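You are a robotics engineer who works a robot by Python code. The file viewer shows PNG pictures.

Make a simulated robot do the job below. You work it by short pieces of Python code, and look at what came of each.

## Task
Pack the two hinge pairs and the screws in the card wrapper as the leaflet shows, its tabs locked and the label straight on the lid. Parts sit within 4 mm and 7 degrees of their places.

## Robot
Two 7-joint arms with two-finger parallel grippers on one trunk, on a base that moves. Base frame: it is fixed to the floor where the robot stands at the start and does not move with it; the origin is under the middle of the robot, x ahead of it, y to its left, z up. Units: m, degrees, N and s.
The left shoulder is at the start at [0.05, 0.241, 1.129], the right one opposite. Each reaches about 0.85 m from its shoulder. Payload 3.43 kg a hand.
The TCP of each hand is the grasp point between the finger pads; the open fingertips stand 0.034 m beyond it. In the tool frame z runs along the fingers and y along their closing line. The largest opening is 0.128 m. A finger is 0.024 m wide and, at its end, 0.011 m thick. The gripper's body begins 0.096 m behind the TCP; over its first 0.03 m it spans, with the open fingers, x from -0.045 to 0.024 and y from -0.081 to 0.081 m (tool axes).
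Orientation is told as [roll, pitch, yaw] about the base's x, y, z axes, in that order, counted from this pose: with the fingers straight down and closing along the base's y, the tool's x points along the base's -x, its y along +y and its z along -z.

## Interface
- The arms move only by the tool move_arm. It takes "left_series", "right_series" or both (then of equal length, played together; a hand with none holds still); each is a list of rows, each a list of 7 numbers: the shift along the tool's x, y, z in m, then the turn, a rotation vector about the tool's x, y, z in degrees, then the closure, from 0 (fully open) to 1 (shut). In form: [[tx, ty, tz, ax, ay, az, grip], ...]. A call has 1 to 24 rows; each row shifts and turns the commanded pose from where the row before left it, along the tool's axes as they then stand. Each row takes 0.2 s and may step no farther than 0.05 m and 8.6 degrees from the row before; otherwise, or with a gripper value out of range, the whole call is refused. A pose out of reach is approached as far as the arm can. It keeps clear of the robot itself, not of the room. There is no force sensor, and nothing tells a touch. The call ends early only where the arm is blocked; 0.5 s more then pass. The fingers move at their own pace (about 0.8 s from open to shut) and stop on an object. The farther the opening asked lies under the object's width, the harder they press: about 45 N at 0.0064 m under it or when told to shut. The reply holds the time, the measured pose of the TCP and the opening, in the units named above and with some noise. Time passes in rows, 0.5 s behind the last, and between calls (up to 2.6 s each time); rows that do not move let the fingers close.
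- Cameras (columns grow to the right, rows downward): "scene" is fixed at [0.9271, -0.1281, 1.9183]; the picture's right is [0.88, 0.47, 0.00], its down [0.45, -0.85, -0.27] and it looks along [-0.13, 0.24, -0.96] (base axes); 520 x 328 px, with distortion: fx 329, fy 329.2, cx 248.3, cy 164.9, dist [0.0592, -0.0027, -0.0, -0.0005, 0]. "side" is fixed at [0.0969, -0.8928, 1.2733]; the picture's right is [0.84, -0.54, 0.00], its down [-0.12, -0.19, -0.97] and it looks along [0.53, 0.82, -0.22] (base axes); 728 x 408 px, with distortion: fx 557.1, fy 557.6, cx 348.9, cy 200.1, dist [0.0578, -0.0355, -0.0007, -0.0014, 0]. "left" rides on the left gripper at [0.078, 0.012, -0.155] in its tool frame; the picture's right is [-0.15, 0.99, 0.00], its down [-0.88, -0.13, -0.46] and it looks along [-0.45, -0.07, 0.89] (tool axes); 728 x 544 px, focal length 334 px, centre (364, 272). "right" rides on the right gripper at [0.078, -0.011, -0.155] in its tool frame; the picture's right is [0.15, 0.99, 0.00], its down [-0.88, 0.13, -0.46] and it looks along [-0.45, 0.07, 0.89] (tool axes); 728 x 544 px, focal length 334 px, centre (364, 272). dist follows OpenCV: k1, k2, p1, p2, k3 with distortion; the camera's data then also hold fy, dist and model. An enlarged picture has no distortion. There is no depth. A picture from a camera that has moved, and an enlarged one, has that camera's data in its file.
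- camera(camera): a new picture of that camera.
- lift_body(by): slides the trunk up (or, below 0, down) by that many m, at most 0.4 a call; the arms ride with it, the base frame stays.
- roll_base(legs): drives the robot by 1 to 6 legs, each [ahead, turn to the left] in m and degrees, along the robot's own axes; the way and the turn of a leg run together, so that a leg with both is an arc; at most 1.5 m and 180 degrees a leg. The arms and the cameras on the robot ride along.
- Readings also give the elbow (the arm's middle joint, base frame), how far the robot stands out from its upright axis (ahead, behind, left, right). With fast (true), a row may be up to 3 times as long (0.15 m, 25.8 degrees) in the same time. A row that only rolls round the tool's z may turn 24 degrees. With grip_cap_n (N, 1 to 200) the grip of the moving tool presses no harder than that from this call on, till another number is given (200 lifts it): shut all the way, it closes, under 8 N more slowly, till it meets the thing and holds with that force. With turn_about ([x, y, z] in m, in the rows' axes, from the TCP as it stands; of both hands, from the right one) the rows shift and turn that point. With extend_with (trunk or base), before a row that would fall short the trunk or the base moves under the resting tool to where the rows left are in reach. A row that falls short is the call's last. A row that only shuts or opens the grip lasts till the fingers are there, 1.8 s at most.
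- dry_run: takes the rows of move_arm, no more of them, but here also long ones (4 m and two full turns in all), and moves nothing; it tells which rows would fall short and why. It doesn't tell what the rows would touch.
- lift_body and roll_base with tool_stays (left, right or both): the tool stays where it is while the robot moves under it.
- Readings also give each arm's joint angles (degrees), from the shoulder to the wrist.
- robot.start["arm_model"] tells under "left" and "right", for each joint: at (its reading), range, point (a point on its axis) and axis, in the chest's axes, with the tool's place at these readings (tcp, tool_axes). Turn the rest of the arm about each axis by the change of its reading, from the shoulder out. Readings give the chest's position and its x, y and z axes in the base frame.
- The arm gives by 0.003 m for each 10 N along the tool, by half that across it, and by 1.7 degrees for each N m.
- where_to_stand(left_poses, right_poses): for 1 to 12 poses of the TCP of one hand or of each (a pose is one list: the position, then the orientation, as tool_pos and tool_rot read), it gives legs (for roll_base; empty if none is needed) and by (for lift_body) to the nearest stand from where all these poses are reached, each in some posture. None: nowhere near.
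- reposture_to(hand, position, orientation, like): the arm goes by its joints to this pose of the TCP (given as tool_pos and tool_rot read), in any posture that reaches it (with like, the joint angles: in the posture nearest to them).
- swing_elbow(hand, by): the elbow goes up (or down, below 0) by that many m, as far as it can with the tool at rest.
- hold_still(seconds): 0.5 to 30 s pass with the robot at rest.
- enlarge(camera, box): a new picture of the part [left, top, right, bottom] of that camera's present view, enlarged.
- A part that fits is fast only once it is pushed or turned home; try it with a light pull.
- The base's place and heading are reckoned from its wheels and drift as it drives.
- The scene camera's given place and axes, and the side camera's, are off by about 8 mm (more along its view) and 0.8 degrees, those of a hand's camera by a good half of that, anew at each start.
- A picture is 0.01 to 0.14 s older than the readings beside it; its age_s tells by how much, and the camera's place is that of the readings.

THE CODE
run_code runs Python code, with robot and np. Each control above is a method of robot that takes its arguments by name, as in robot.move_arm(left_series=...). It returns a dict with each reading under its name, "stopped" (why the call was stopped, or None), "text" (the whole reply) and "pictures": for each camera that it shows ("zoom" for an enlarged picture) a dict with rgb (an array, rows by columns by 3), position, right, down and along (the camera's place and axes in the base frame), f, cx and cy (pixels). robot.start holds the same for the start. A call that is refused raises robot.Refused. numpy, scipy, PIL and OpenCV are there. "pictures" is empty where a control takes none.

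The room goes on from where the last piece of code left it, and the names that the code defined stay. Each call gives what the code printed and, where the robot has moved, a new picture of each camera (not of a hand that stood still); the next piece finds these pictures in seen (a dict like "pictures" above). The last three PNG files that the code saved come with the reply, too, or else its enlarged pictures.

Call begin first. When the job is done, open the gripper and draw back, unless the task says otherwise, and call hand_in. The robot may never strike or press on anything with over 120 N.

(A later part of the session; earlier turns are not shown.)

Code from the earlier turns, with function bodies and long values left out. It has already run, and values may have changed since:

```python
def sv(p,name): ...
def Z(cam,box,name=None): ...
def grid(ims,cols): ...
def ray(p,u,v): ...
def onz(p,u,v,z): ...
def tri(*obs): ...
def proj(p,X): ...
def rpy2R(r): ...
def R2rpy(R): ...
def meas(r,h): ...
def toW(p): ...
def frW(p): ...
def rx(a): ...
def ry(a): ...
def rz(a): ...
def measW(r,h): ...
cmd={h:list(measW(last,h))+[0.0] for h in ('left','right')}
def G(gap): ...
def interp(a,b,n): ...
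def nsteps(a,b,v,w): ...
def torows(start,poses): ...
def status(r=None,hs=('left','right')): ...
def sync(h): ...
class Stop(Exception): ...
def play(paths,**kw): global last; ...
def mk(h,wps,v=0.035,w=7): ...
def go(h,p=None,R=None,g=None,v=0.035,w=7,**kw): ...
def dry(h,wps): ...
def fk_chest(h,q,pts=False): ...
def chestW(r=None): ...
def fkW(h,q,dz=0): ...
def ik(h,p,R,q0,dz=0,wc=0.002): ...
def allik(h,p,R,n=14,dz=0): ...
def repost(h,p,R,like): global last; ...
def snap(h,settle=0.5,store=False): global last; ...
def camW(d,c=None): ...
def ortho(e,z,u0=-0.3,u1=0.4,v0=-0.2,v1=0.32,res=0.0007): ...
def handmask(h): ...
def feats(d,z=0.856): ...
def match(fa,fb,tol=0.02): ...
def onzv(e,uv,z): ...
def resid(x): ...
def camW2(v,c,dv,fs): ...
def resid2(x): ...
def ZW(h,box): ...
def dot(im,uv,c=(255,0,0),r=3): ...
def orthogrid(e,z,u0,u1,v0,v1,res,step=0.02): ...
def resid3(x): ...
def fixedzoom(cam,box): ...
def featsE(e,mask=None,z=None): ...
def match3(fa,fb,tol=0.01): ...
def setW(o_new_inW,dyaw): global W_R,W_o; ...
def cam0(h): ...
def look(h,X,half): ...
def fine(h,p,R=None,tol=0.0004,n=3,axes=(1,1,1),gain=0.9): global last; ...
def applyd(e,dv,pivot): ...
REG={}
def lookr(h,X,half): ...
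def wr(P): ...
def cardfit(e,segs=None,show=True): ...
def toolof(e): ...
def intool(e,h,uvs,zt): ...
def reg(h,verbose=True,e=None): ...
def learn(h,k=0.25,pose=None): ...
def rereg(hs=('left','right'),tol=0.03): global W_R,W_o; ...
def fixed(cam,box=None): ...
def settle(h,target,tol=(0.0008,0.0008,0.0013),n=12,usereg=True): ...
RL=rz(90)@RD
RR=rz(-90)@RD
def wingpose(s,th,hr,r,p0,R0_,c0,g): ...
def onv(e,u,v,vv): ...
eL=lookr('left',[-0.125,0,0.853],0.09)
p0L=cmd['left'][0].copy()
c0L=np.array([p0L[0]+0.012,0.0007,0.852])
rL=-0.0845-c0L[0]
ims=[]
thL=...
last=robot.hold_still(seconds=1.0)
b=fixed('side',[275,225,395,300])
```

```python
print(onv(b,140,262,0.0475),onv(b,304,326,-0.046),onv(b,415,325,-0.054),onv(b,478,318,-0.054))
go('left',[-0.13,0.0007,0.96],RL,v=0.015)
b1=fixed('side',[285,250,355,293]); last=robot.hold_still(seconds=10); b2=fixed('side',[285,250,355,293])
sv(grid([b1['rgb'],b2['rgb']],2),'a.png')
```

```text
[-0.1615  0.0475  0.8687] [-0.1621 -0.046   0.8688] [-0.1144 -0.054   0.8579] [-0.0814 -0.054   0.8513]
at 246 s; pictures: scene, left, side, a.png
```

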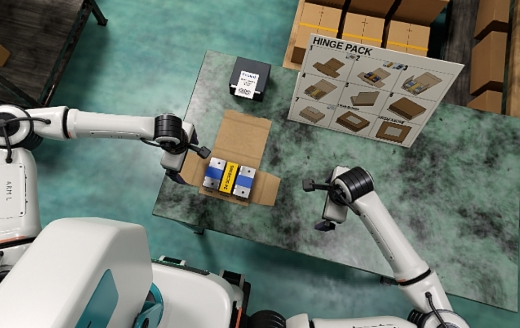

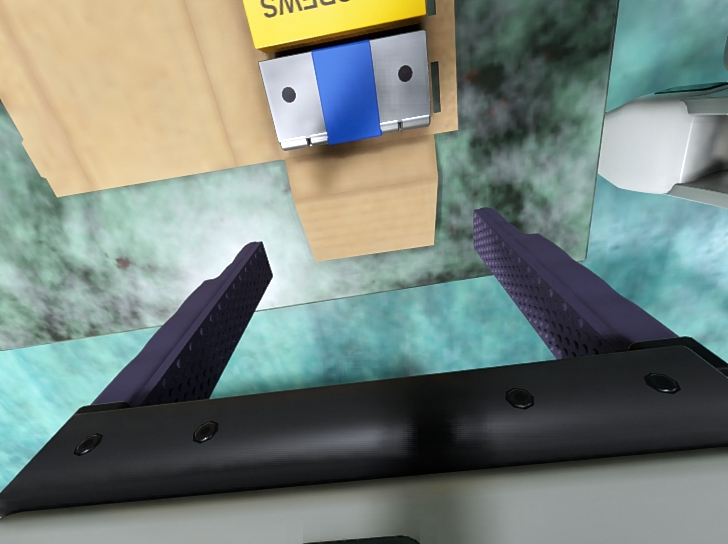

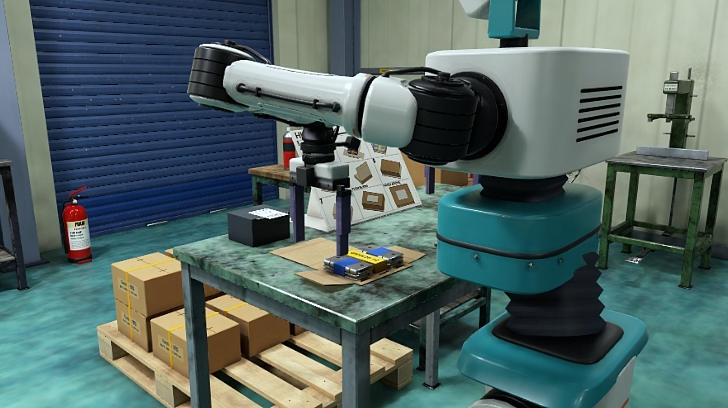

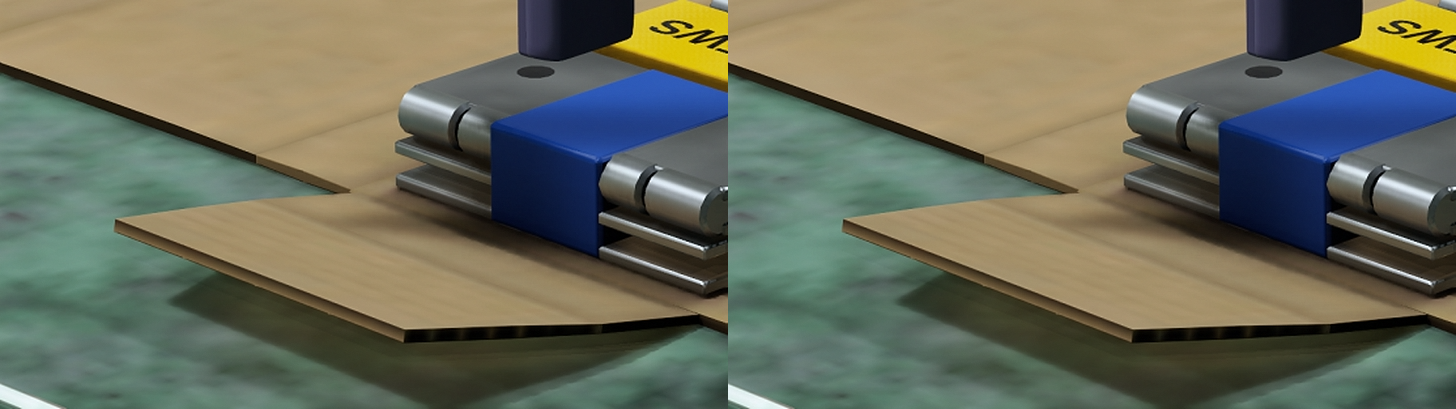

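```python
RB={-1:RL,1:RR}; HN={-1:'left',1:'right'}
def tipA(s,u,z,phi,v=0.0007):
    R=ry(s*phi)@RB[s]; return np.array([u,v,z])-R@np.array([0.012,0,0.034]),R
p,R=tipA(-1,-0.143,0.8590,15)
go('left',p+[0,0,0.03],R,g=G(0.118),v=0.02); go('left',p,R,v=0.008); pt,Rt=settle('left',p,(0.0015,0.001,0.001),n=10)
go('left',g=1.0,grip_cap_n=16); last=robot.hold_still(seconds=1.0); status(hs=('left',))
p0L=cmd['left'][0].copy(); R0L=R; c0L=np.array([-0.1443,0.0007,0.8635])+(p0L-pt)*[1,0,1]; rL=0.0609
ims=[fixed('side',[275,215,405,298])['rgb']]
thL=11
for t in (45,75,92):
    play({'left':[wingpose(-1,tt,(tt-11)*0.5,rL-0.001,p0L,R0L,c0L,1.0) for tt in np.linspace(thL,t,7)[1:]]}); thL=t; status(hs=('left',))
    b=fixed('side',[275,215,405,298]); ims.append(b['rgb'])
    if last['left_finger_gap']<0.093: break
sv(grid(ims,2),'a.png')
```

```text
left settled 0 [-0.1631  0.0004  0.8891] [ 0.3 -0.3  0.4]
left p [-0.1619 -0.0001  0.8889] err mm [ 1.5 -0.8  0.2] rot [-0.1  0.1 -0.1] gap 0.0982 q [89.4, 38.4, -107.1, 104.3, -87.3, 60.1, -29.8] elb [-0.47 -0.15  1.21]
left p [-0.1381 -0.0008  0.9264] err mm [-0.8 -1.5  2. ] rot [-0.1  0.2  0.2] gap 0.0976 q [97.0, 22.7, -108.0, 100.2, -86.8, 75.9, -17.3] elb [-0.4  -0.1   1.24]
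left p [-0.1016 -0.0001  0.9445] err mm [ 0.7 -0.8  3. ] rot [ 0.1 -0.1  0.2] gap 0.0979 q [99.8, 5.2, -110.1, 88.7, -83.1, 88.0, -12.6] elb [-0.3  -0.08  1.26]
left p [-0.0784 -0.0004  0.9449] err mm [ 1.6 -1.1  1.4] rot [ 0.  -0.1  0.1] gap 0.0976 q [99.2, -5.3, -111.7, 78.9, -81.7, 94.7, -12.6] elb [-0.25 -0.09  1.26]
at 257 s; pictures: scene, left, side, a.png
```

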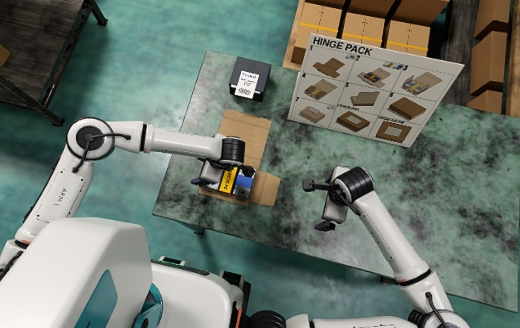

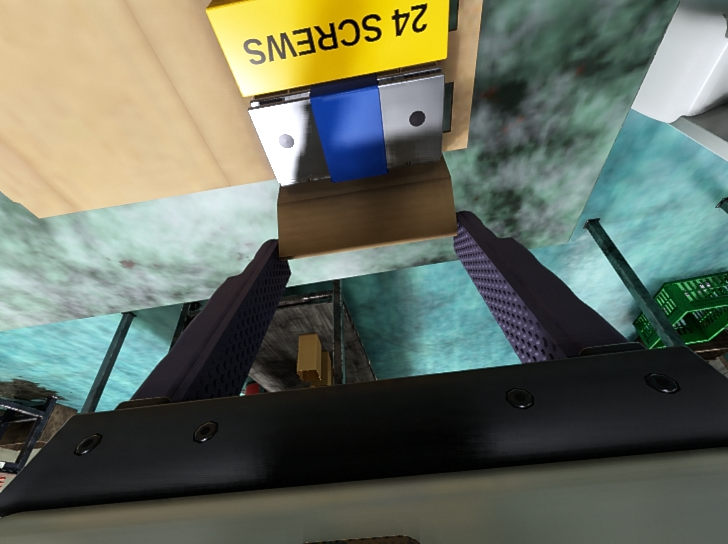

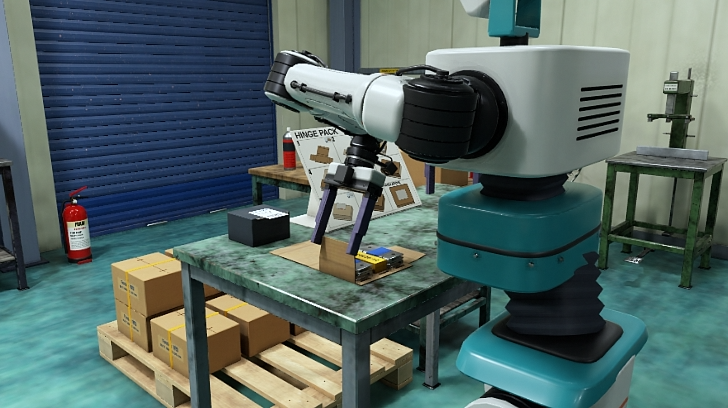

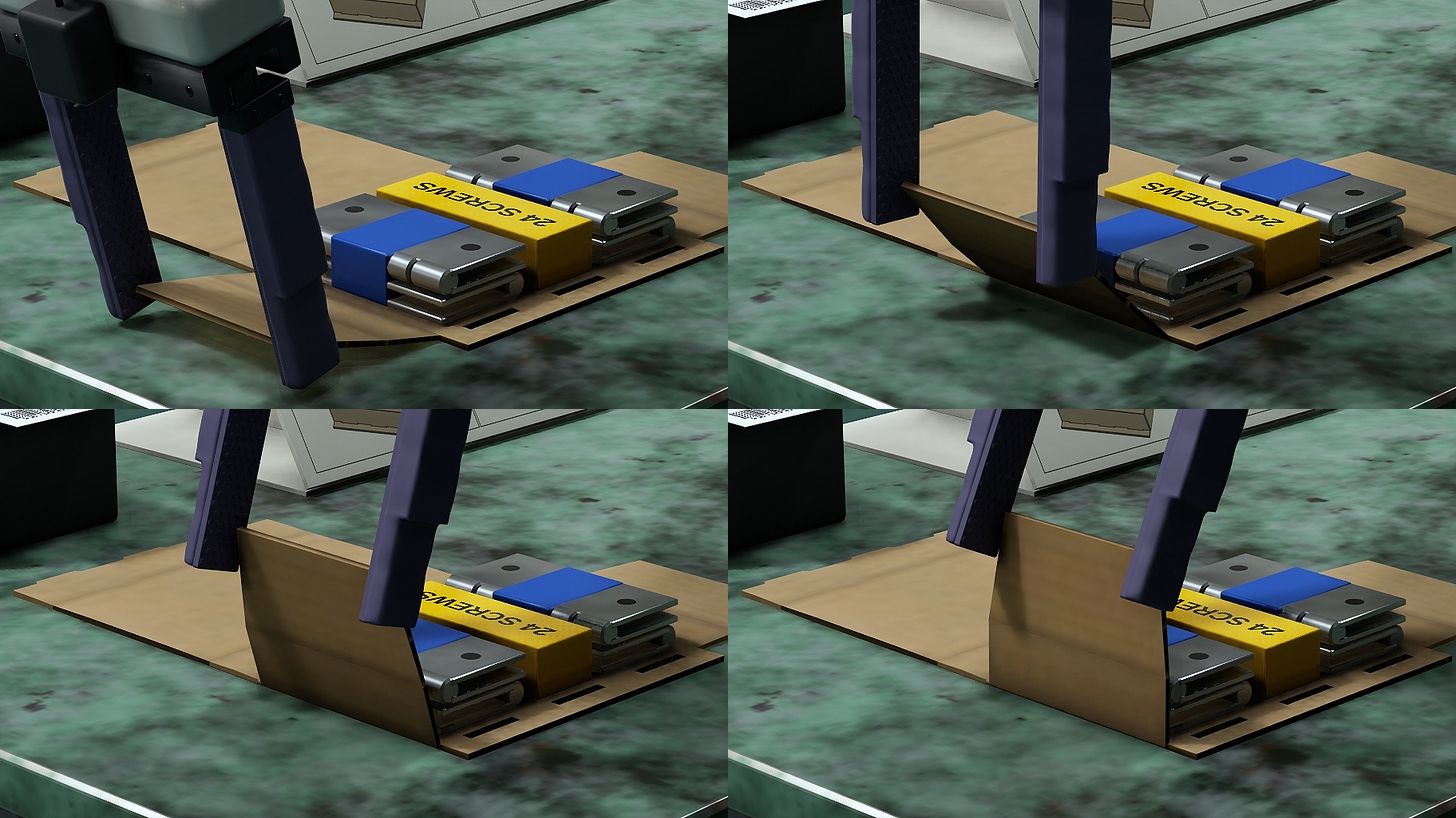

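```python
print(onv(b,262,272,0.0555),onv(b,262,182,0.0555),onv(b,277,102,0.0475),onv(b,438,337,-0.054))
play({'left':[wingpose(-1,tt,40.5+(tt-92),rL-0.001,p0L,R0L,c0L,1.0) for tt in (95,98)]}); status(hs=('left',))
b1=fixed('side',[295,225,395,293])
go('left',g=G(0.125)); last=robot.hold_still(seconds=1.0)
go('left',cmd['left'][0]+[0.01,0,0.05],v=0.02); go('left',[-0.14,0,1.0],RL)
b2=fixed('side',[295,225,395,293]); sv(grid([b1['rgb'],b2['rgb']],2),'a.png')
```

```text
[-0.0843  0.0555  0.8526] [-0.0832  0.0555  0.8942] [-0.0806  0.0475  0.932 ] [-0.084  -0.054   0.8518]
left p [-0.0702  0.0008  0.9463] err mm [0.3 0.1 3.7] rot [0.  0.  0.1] gap 0.0972 q [98.1, -11.9, -113.8, 71.9, -81.2, 99.4, -13.6] elb [-0.21 -0.09  1.25]
at 262 s; pictures: scene, left, side, a.png
```

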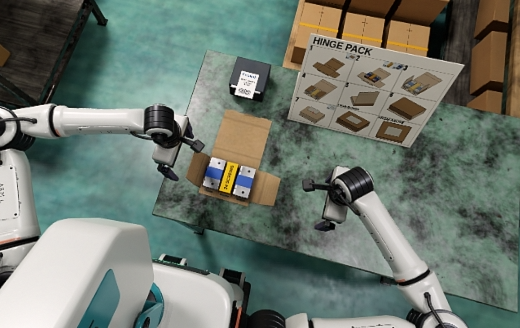

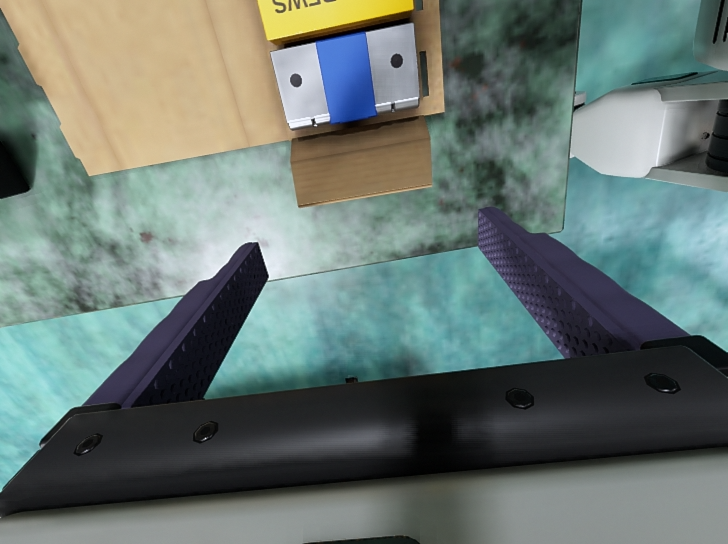

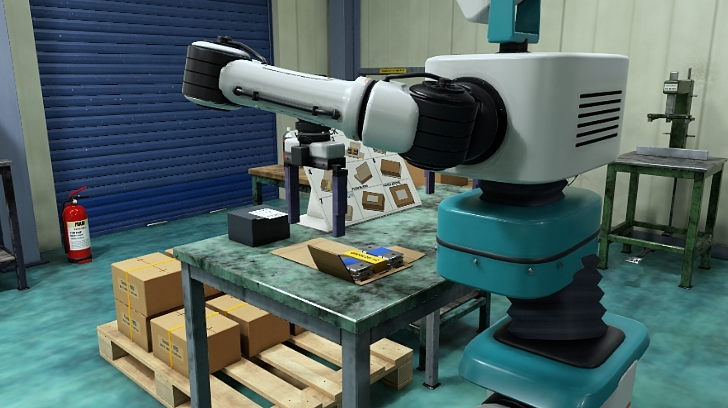

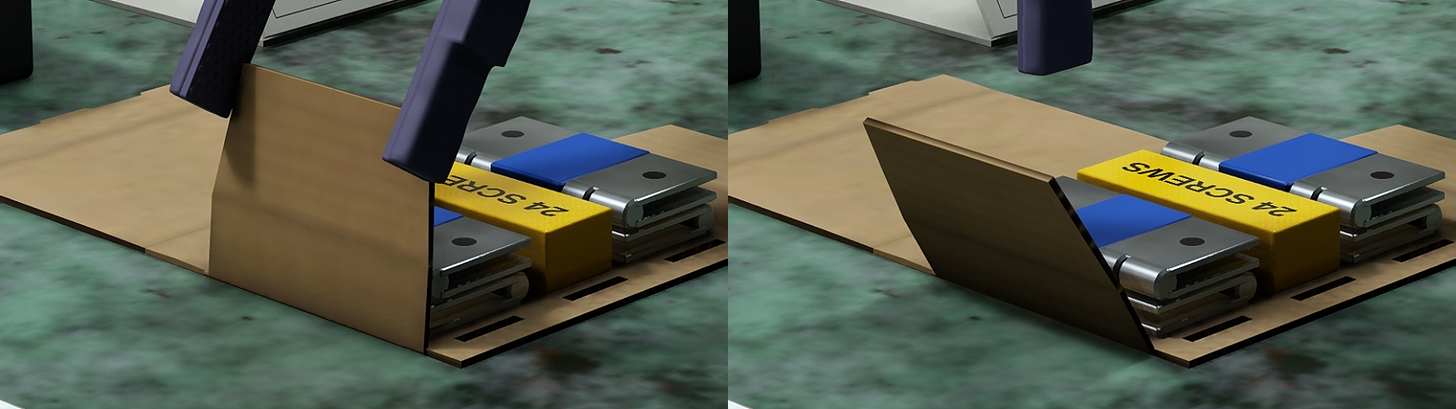

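```python
def angs(e,pts,vs,s=-1):
    P=np.array([onv(e,*p,v) for p,v in zip(pts,vs)]); d=np.diff(P,axis=0); print(P,np.degrees(np.arctan2(d[:,2],s*d[:,0])),np.linalg.norm(d[:,[0,2]],axis=1))
angs(b1,[(209,275),(214,195),(243,62)],[0.0555,0.0555,0.0475])
angs(b2,[(209,277),(175,215),(136,121)],[0.0555,0.0555,0.0475])
go('left',[-0.3,-0.02,1.0])
go('right',[0.157,0.0007,0.92],RR,g=G(0.115)); learn('right',0.3,reg('right'))
go('right',[0.157,0.0007,0.893],v=0.012); go('right',[0.157,0.0007,0.8855],v=0.005)
pt,Rt=settle('right',[0.157,0.0007,0.8848],(0.002,0.001,0.0004),n=15)
go('right',g=1.0,grip_cap_n=16); last=robot.hold_still(seconds=1.0); status(hs=('right',)); reg('right')
```

```text
[[-0.0846  0.0555  0.8516]
 [-0.0814  0.0555  0.8813]
 [-0.0733  0.0475  0.9314]] [96.1363 99.1625] [0.0299 0.0507]
[[-0.0846  0.0555  0.8508]
 [-0.1002  0.0555  0.8784]
 [-0.124   0.0475  0.9208]] [60.5452 60.6761] [0.0317 0.0486]
right reg n 1699 true-read [-1.7 -0.9  0.4] true [0.1567 0.0021 0.9193] true-cmd [-0.3  1.4 -0.7] [-0.24 -0.19 -0.31] pic-last [ 1.   0.8 -0.3]
right settled 1 [0.157  0.0005 0.8849] [ 0.  -0.2  0.1]
right p [0.1585 0.0001 0.8848] err mm [ 1.1  0.5 -0.4] rot [-0.   0.2 -0.1] gap 0.0984 q [97.1, 48.2, -114.9, 111.9, -92.9, 70.0, -23.3] elb [ 0.41 -0.13  1.22]
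right reg n 1244 true-read [-1.2  0.2  0.6] true [0.1572 0.0004 0.8847] true-cmd [-0.2  0.7 -0.5] [0.03 0.11 0.02] pic-last [-0.1  0.  -0.7]
at 270 s; pictures: scene, right, left, side
```

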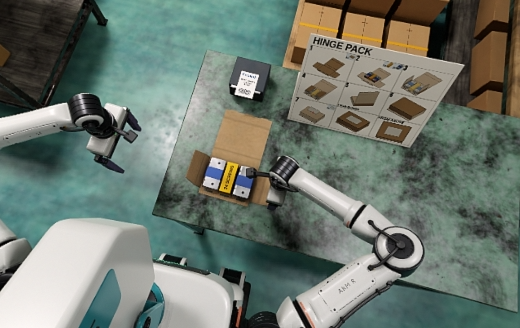

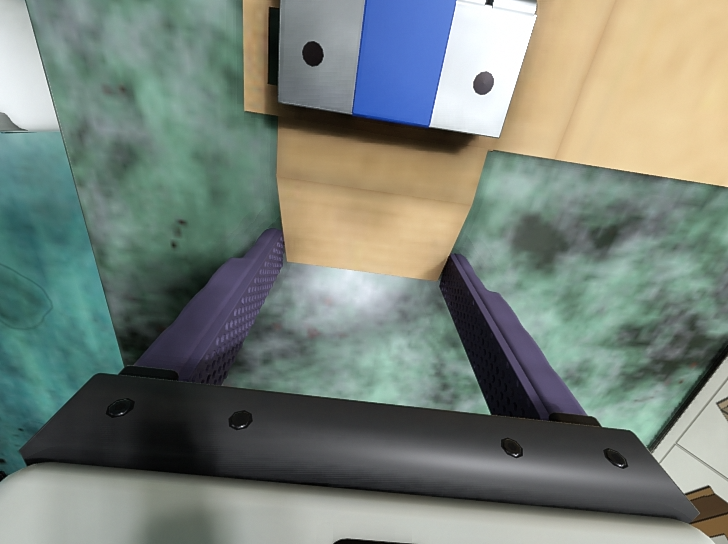

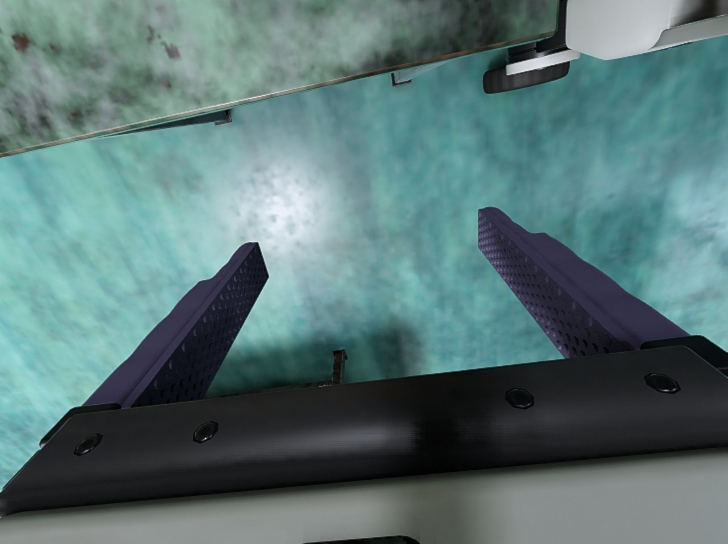

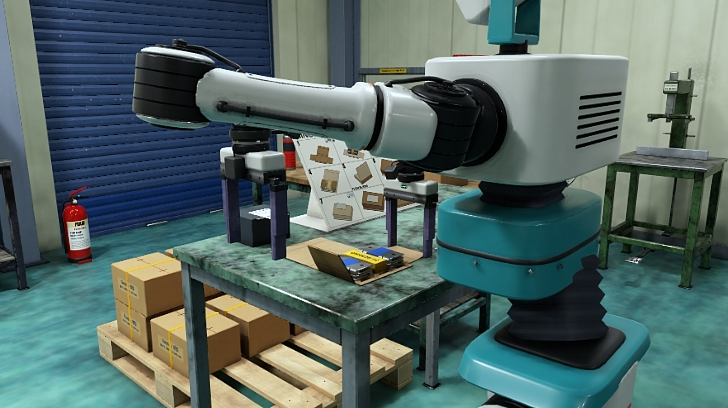

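```python
p0R=cmd['right'][0].copy(); c0R=np.array([p0R[0]-0.012,0.0007,0.852]); rR=c0R[0]-0.0835; thR=0; ims=[]
for t in (10,25,45,60):
    play({'right':[wingpose(1,tt,min(tt,40+(tt-40)*0.3),rR-0.0005,p0R,RR,c0R,1.0) for tt in np.linspace(thR,t,5)[1:]]}); thR=t; status(hs=('right',))
    ims.append(fixed('side',[325,205,455,290])['rgb'])
    if last['right_finger_gap']<0.093: break
sv(grid(ims,2),'a.png')
```

```text
right p [0.1505 0.0002 0.8977] err mm [0.5 0.5 0.3] rot [ 0.1 -0.  -0.1] gap 0.0984 q [99.2, 39.5, -115.6, 110.4, -93.1, 78.7, -16.1] elb [ 0.37 -0.1   1.24]
right p [ 0.1362 -0.0009  0.9129] err mm [ 0.2 -0.5 -0.2] rot [ 0.   0.2 -0.1] gap 0.0982 q [100.3, 25.7, -116.9, 104.5, -90.6, 90.6, -9.6] elb [ 0.31 -0.07  1.25]
right p [ 0.1161 -0.      0.9273] err mm [ 2.1  0.3 -0.9] rot [-0.2  0.1  0. ] gap 0.0981 q [98.9, 9.8, -119.3, 93.3, -86.7, 103.3, -6.7] elb [ 0.22 -0.05  1.25]
right p [0.1002 0.0003 0.9363] err mm [ 1.5  0.7 -0.5] rot [-0.1  0.  -0.1] gap 0.0978 q [100.0, 3.2, -122.4, 88.2, -83.0, 104.7, -6.9] elb [ 0.19 -0.06  1.25]
at 276 s; pictures: scene, right, side, a.png
```

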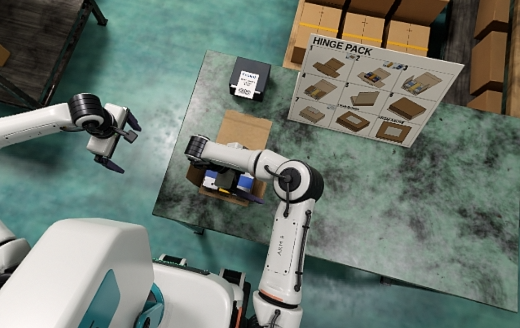

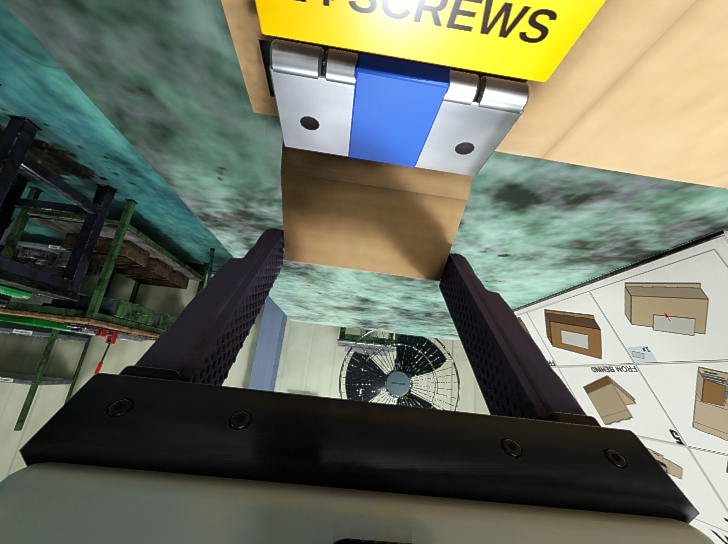

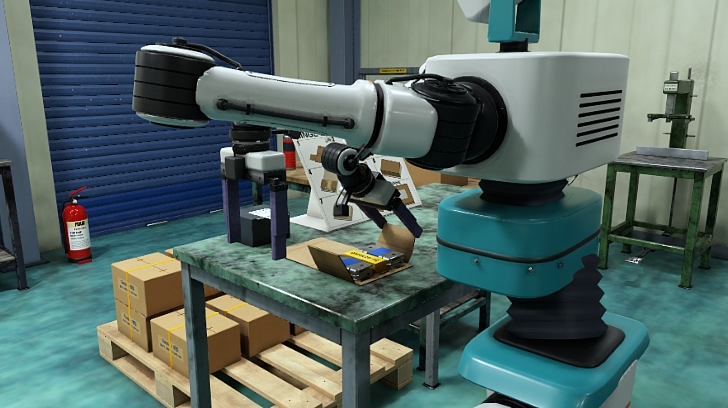

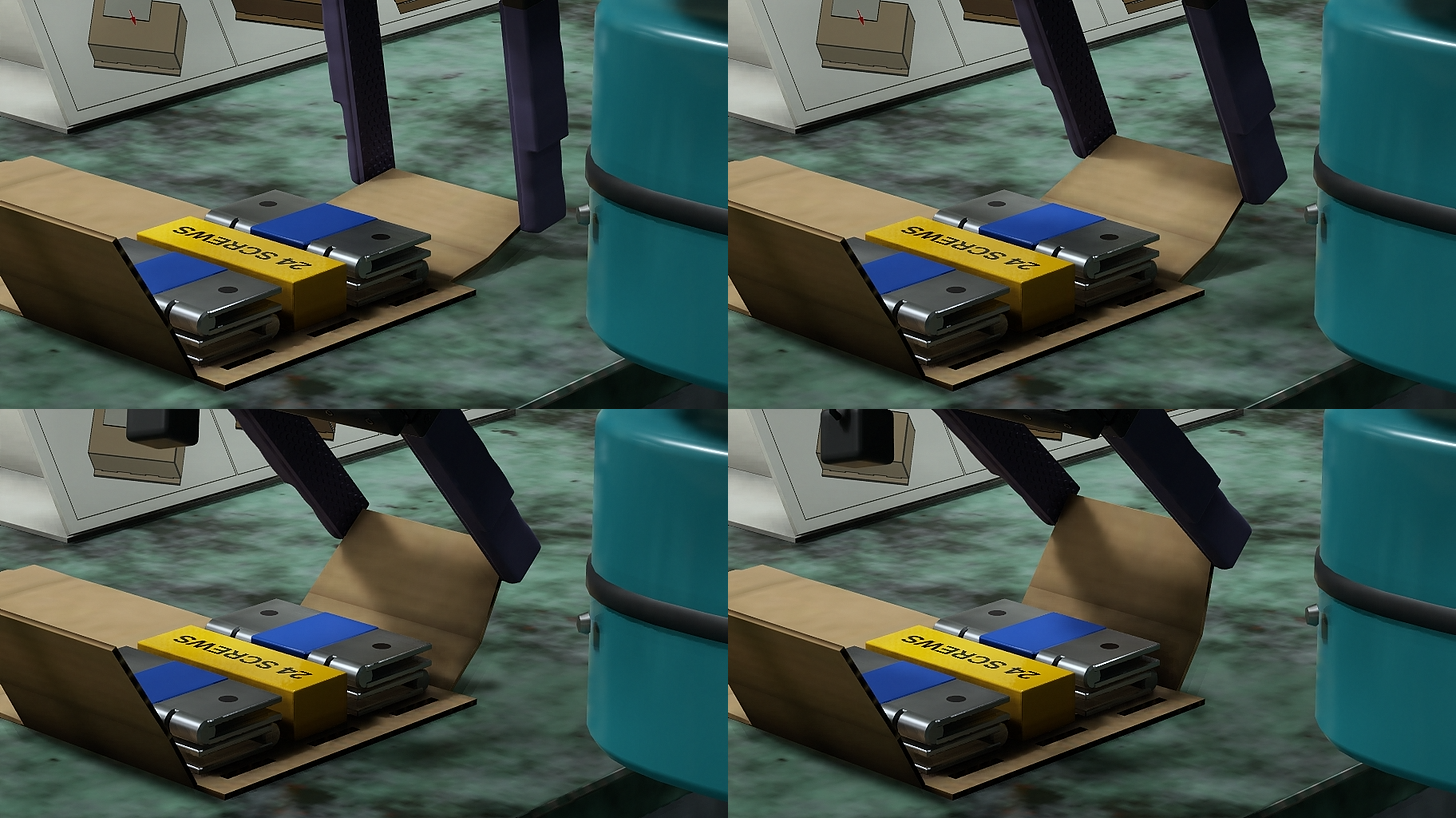

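```python
go('left',[-0.37,-0.02,1.02]); ims=[]
for t in (80,98):
    play({'right':[wingpose(1,tt,46,rR-0.0003,p0R,RR,c0R,1.0) for tt in np.linspace(thR,t,5)[1:]]}); thR=t; status(hs=('right',))
    b1=fixed('side',[325,215,435,290]); ims.append(b1['rgb'])
    if last['right_finger_gap']<0.093: break
go('right',g=G(0.125)); last=robot.hold_still(seconds=1.0)
go('right',cmd['right'][0]+[-0.0,0,0.05],v=0.02); go('right',[0.09,0,1.02],RR)
b2=fixed('side',[325,215,435,290]); ims.append(b2['rgb']); sv(grid(ims,2),'a.png')
reg('right'); print(cardfit(applyd(cam0('right'),*REG['right']),segs=[((-80,-71.7),(80,-71.7),(0,-1)),((-83.5,95),(-83.5,190),(-1,0)),((83.5,95),(83.5,190),(1,0))]))
e=lookr('right',[0,0,0.86],0.14); sv(orthogrid(e,0.877,-0.10,0.10,-0.08,0.08,0.0002,0.01),'b.png')
```

```text
right p [0.0814 0.0001 0.9442] err mm [ 2.7  0.5 -0.1] rot [-0.1 -0.  -0. ] gap 0.0977 q [100.2, 0.1, -121.8, 85.3, -81.3, 105.4, -7.3] elb [ 0.17 -0.05  1.25]
right p [0.0616 0.0006 0.9451] err mm [2.2 1.  0.4] rot [-0.1 -0.2 -0. ] gap 0.0977 q [99.3, -3.3, -121.0, 81.3, -80.6, 106.6, -7.9] elb [ 0.15 -0.06  1.25]
right reg n 2276 true-read [-0.6 -0.3  0.9] true [0.0905 0.0002 1.019 ] true-cmd [ 0.5  0.2 -1. ] [ 0.09  0.24 -0.04] pic-last [ 0.1  1.1 -0.4]
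   seg [-80.  -71.7] 10 1.1
   seg [-83.5  95. ] 6 -0.8
   seg [83.5 95. ] 12 0.7
[-0.0004 -0.0001 -0.2911]
at 285 s; pictures: scene, right, left, side, a.png, b.png
```

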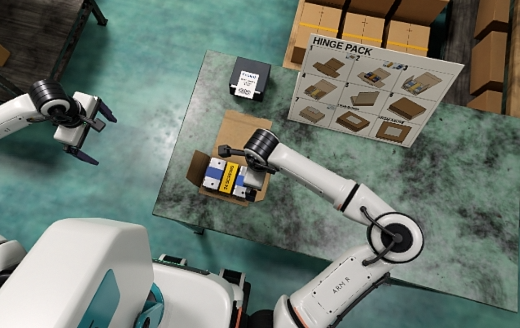

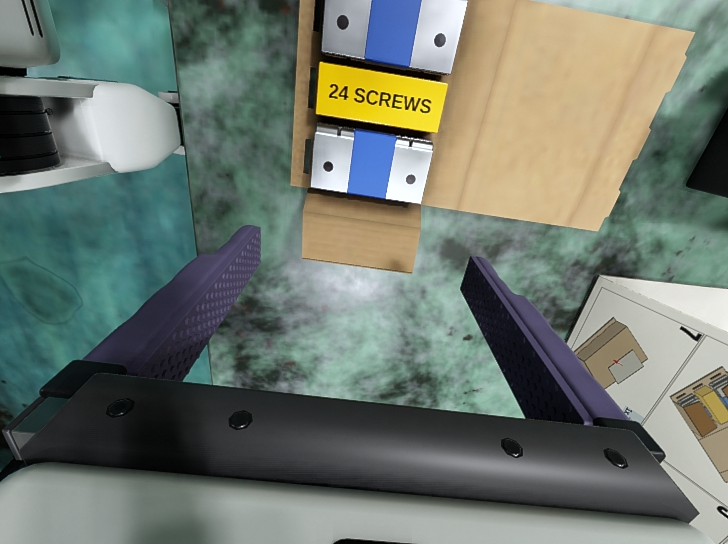

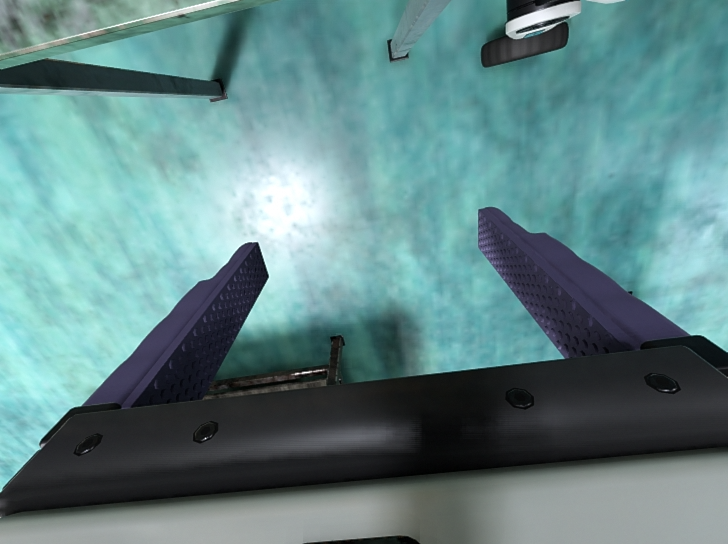

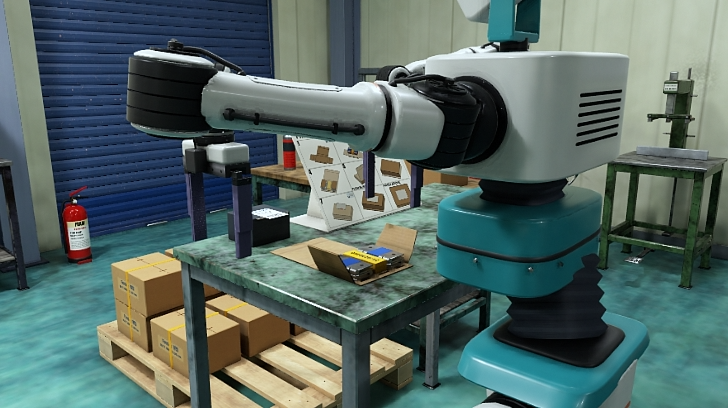

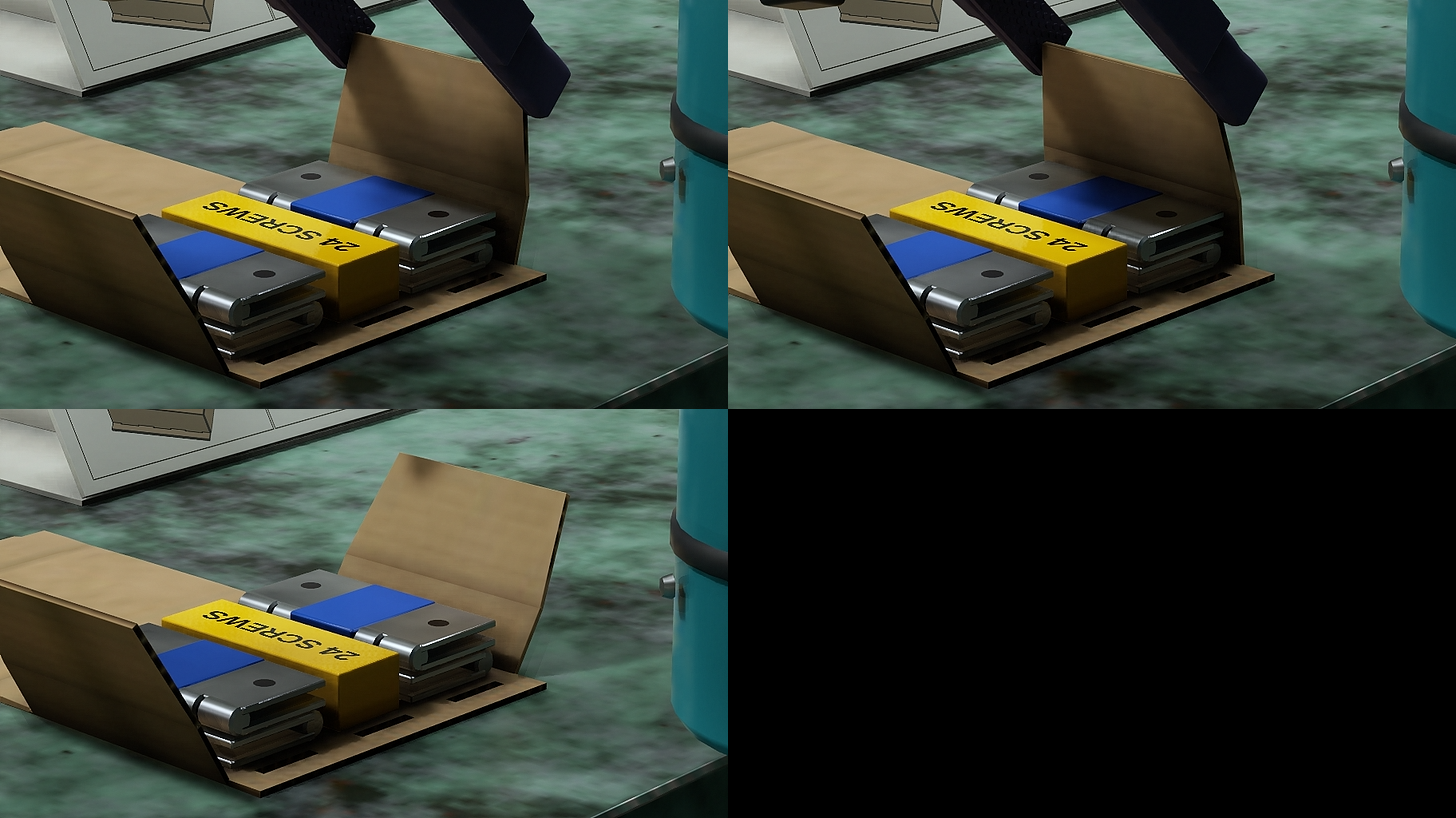

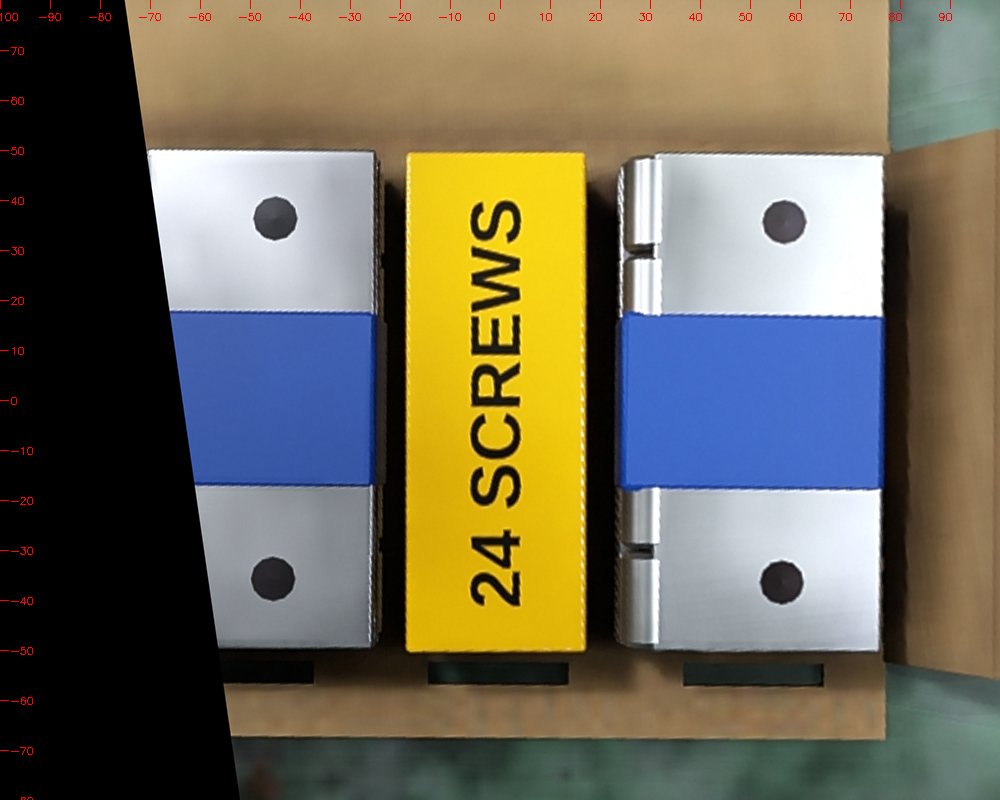

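```python
WOFF=np.array([-0.0004,-0.0001,-0.29])
def wingpt(s,t1,t2,l,off=0.0015,v=0.0):
    a=np.radians(t1); b=np.radians(t1+t2)
    u=s*(0.084+0.0296*np.cos(a)+l*np.cos(b)+off*np.sin(b)); z=0.852+0.0296*np.sin(a)+l*np.sin(b)-off*np.cos(b)
    return wr([u,v,z])[0]
def wingpush(s,t1,t2,l,phi,off=0.0015,v=0.0):
    P=wingpt(s,t1,t2,l,off,v); p,R=tipA(s,P[0],P[2],phi,P[1]); return (p,R,1.0)
def lin(keys,n):
    keys=np.array(keys,float); out=[]
    for a,b,m in zip(keys[:-1],keys[1:],n): out+=[a+(b-a)*k/m for k in range(1,m+1)]
    return out
go('right',[0.3,-0.02,1.02])
st=wingpush(-1,60,0,0.03,40,0.012)
go('left',st[0]+[-0.03,0,0.04],st[1],g=1.0,grip_cap_n=20); learn('left',0.3); go('left',st[0],v=0.015); status(hs=('left',))
ims=[fixed('side',[275,205,405,298])['rgb']]
for keys,n in [([(60,0,.03,40,.012),(60,0,.03,40,.0015),(92,17,.03,35,.0015)],[2,6]),([(92,17,.03,35,.0015),(92,50,.03,20,.0015)],[5]),([(92,50,.03,20,.0015),(91,85,.03,-4,.0015)],[6])]:
    play({'left':[wingpush(-1,*k) for k in lin(keys,n)]}); status(hs=('left',)); b1=fixed('side',[275,205,405,298]); ims.append(b1['rgb'])
sv(grid(ims,2),'a.png')
```

```text
left p [-0.1546 -0.001   0.9178] err mm [ 1.  -1.5  1.9] rot [-0.2 -0.3 -0.2] gap 0.0578 q [81.4, 51.2, -99.2, 103.8, -65.7, 48.1, -56.1] elb [-0.52 -0.2   1.17]
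left p [-0.1046 -0.0001  0.9304] err mm [-0.2 -0.4 -1. ] rot [-0.1 -0.2 -0.1] gap 0.0 q [88.1, 42.0, -103.0, 105.3, -72.5, 47.4, -40.6] elb [-0.48 -0.16  1.2 ]
left p [-0.0836  0.0015  0.9296] err mm [-0.1  1.2  0.5] rot [ 0.3 -0.1 -0.2] gap 0.0 q [95.8, 29.2, -107.5, 103.2, -80.2, 56.0, -24.2] elb [-0.43 -0.12  1.23]
left p [-0.0632  0.001   0.9208] err mm [0.4 0.8 0.9] rot [-0.  -0.3 -0.2] gap 0.0 q [100.7, 7.3, -112.4, 90.8, -79.8, 72.8, -14.1] elb [-0.32 -0.09  1.26]
at 297 s; pictures: scene, right, left, side, a.png
```

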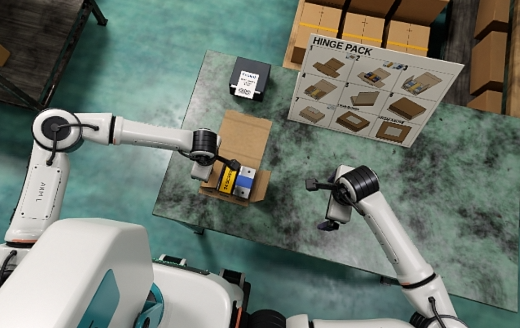

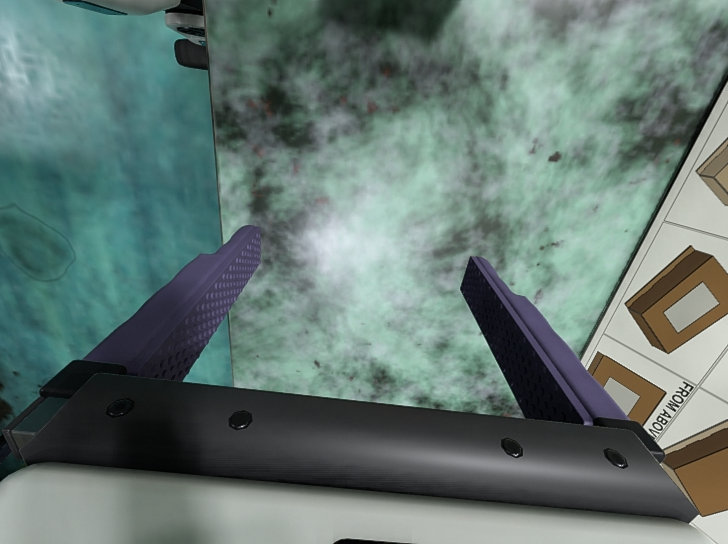

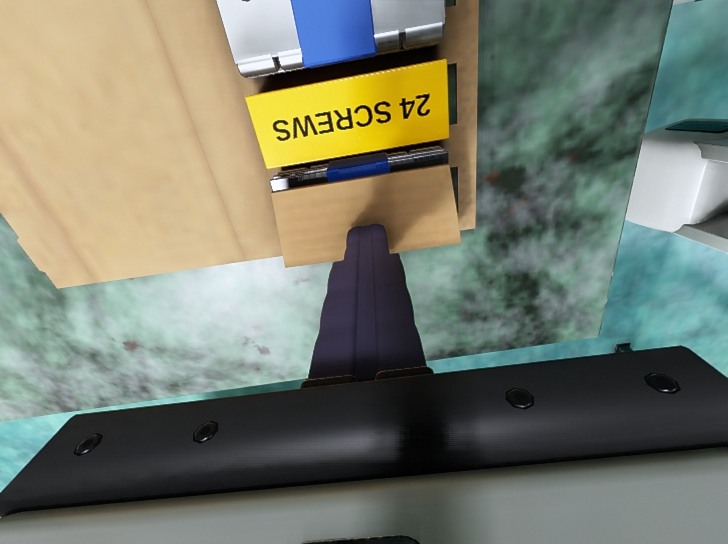

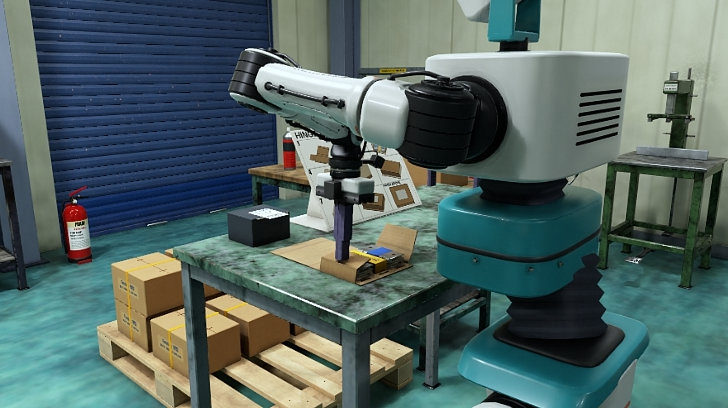

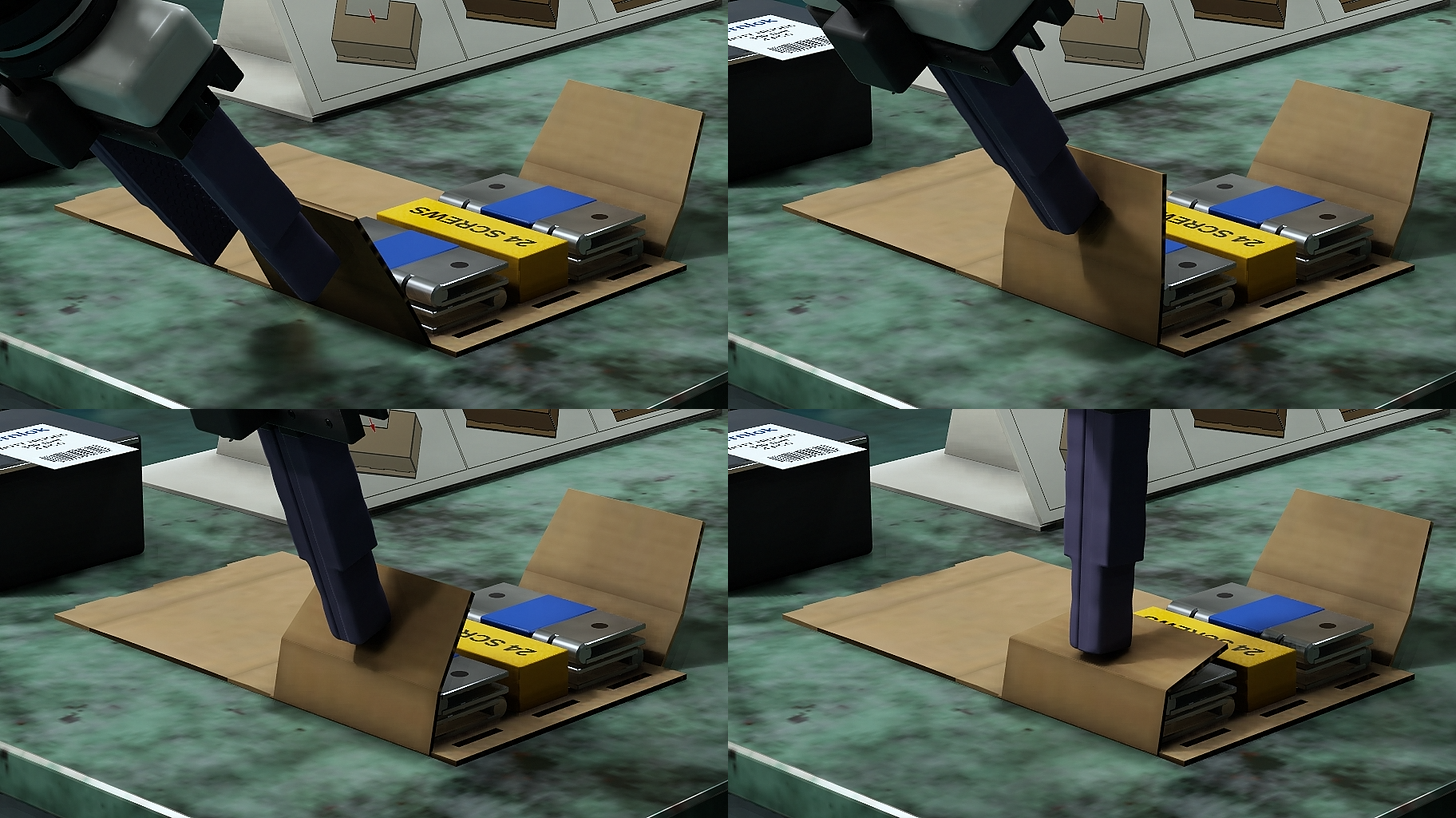

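```python
angs(b1,[(431,343),(437,282),(497,232)],[-0.0545,-0.0545,-0.0465])
play({'left':[wingpush(-1,88,92,0.03,-4,0.001)]*2}); status(hs=('left',))
b1=fixed('side',[305,235,385,290])
play({'left':[wingpush(-1,*k) for k in lin([(88,92,.03,-4,.001),(62,55,.03,0,.006),(62,55,.03,0,.03)],[6,2])]})
go('left',[-0.12,0,1.02],RL)
b2=fixed('side',[305,225,395,290]); sv(grid([b1['rgb'],b2['rgb']],2),'a.png')
reg('left'); SEG3=[((-80,-71.7),(80,-71.7),(0,-1)),((-83.5,95),(-83.5,190),(-1,0)),((83.5,95),(83.5,190),(1,0))]
print(cardfit(applyd(cam0('left'),*REG['left']),segs=SEG3))
e=lookr('left',[-0.03,0,0.86],0.12); sv(orthogrid(e,0.877,-0.10,0.10,-0.08,0.08,0.0002,0.01),'b.png')
```

```text
[[-0.0838 -0.0545  0.8527]
 [-0.0796 -0.0545  0.8817]
 [-0.0303 -0.0465  0.8922]] [ 98.2093 167.9945] [0.0293 0.0503]
left p [-0.0644  0.0009  0.9186] err mm [0.7 0.8 1.3] rot [-0.  -0.3 -0.2] gap 0.0 q [100.5, 7.4, -112.6, 90.9, -80.1, 72.5, -14.0] elb [-0.32 -0.09  1.26]
left reg n 1699 true-read [-0.6 -0.   0.3] true [-0.12    0.0005  1.0202] true-cmd [0.  0.5 0.2] [-0.03 -0.15 -0.15] pic-last [-0.4  0.  -0.2]
   seg [-80.  -71.7] 7 -0.0
   seg [-83.5  95. ] 12 0.1
   seg [83.5 95. ] 0 None
[-0.0005 -0.0001 -0.2977]
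at 300 s; pictures: scene, left, side, a.png, b.png
```

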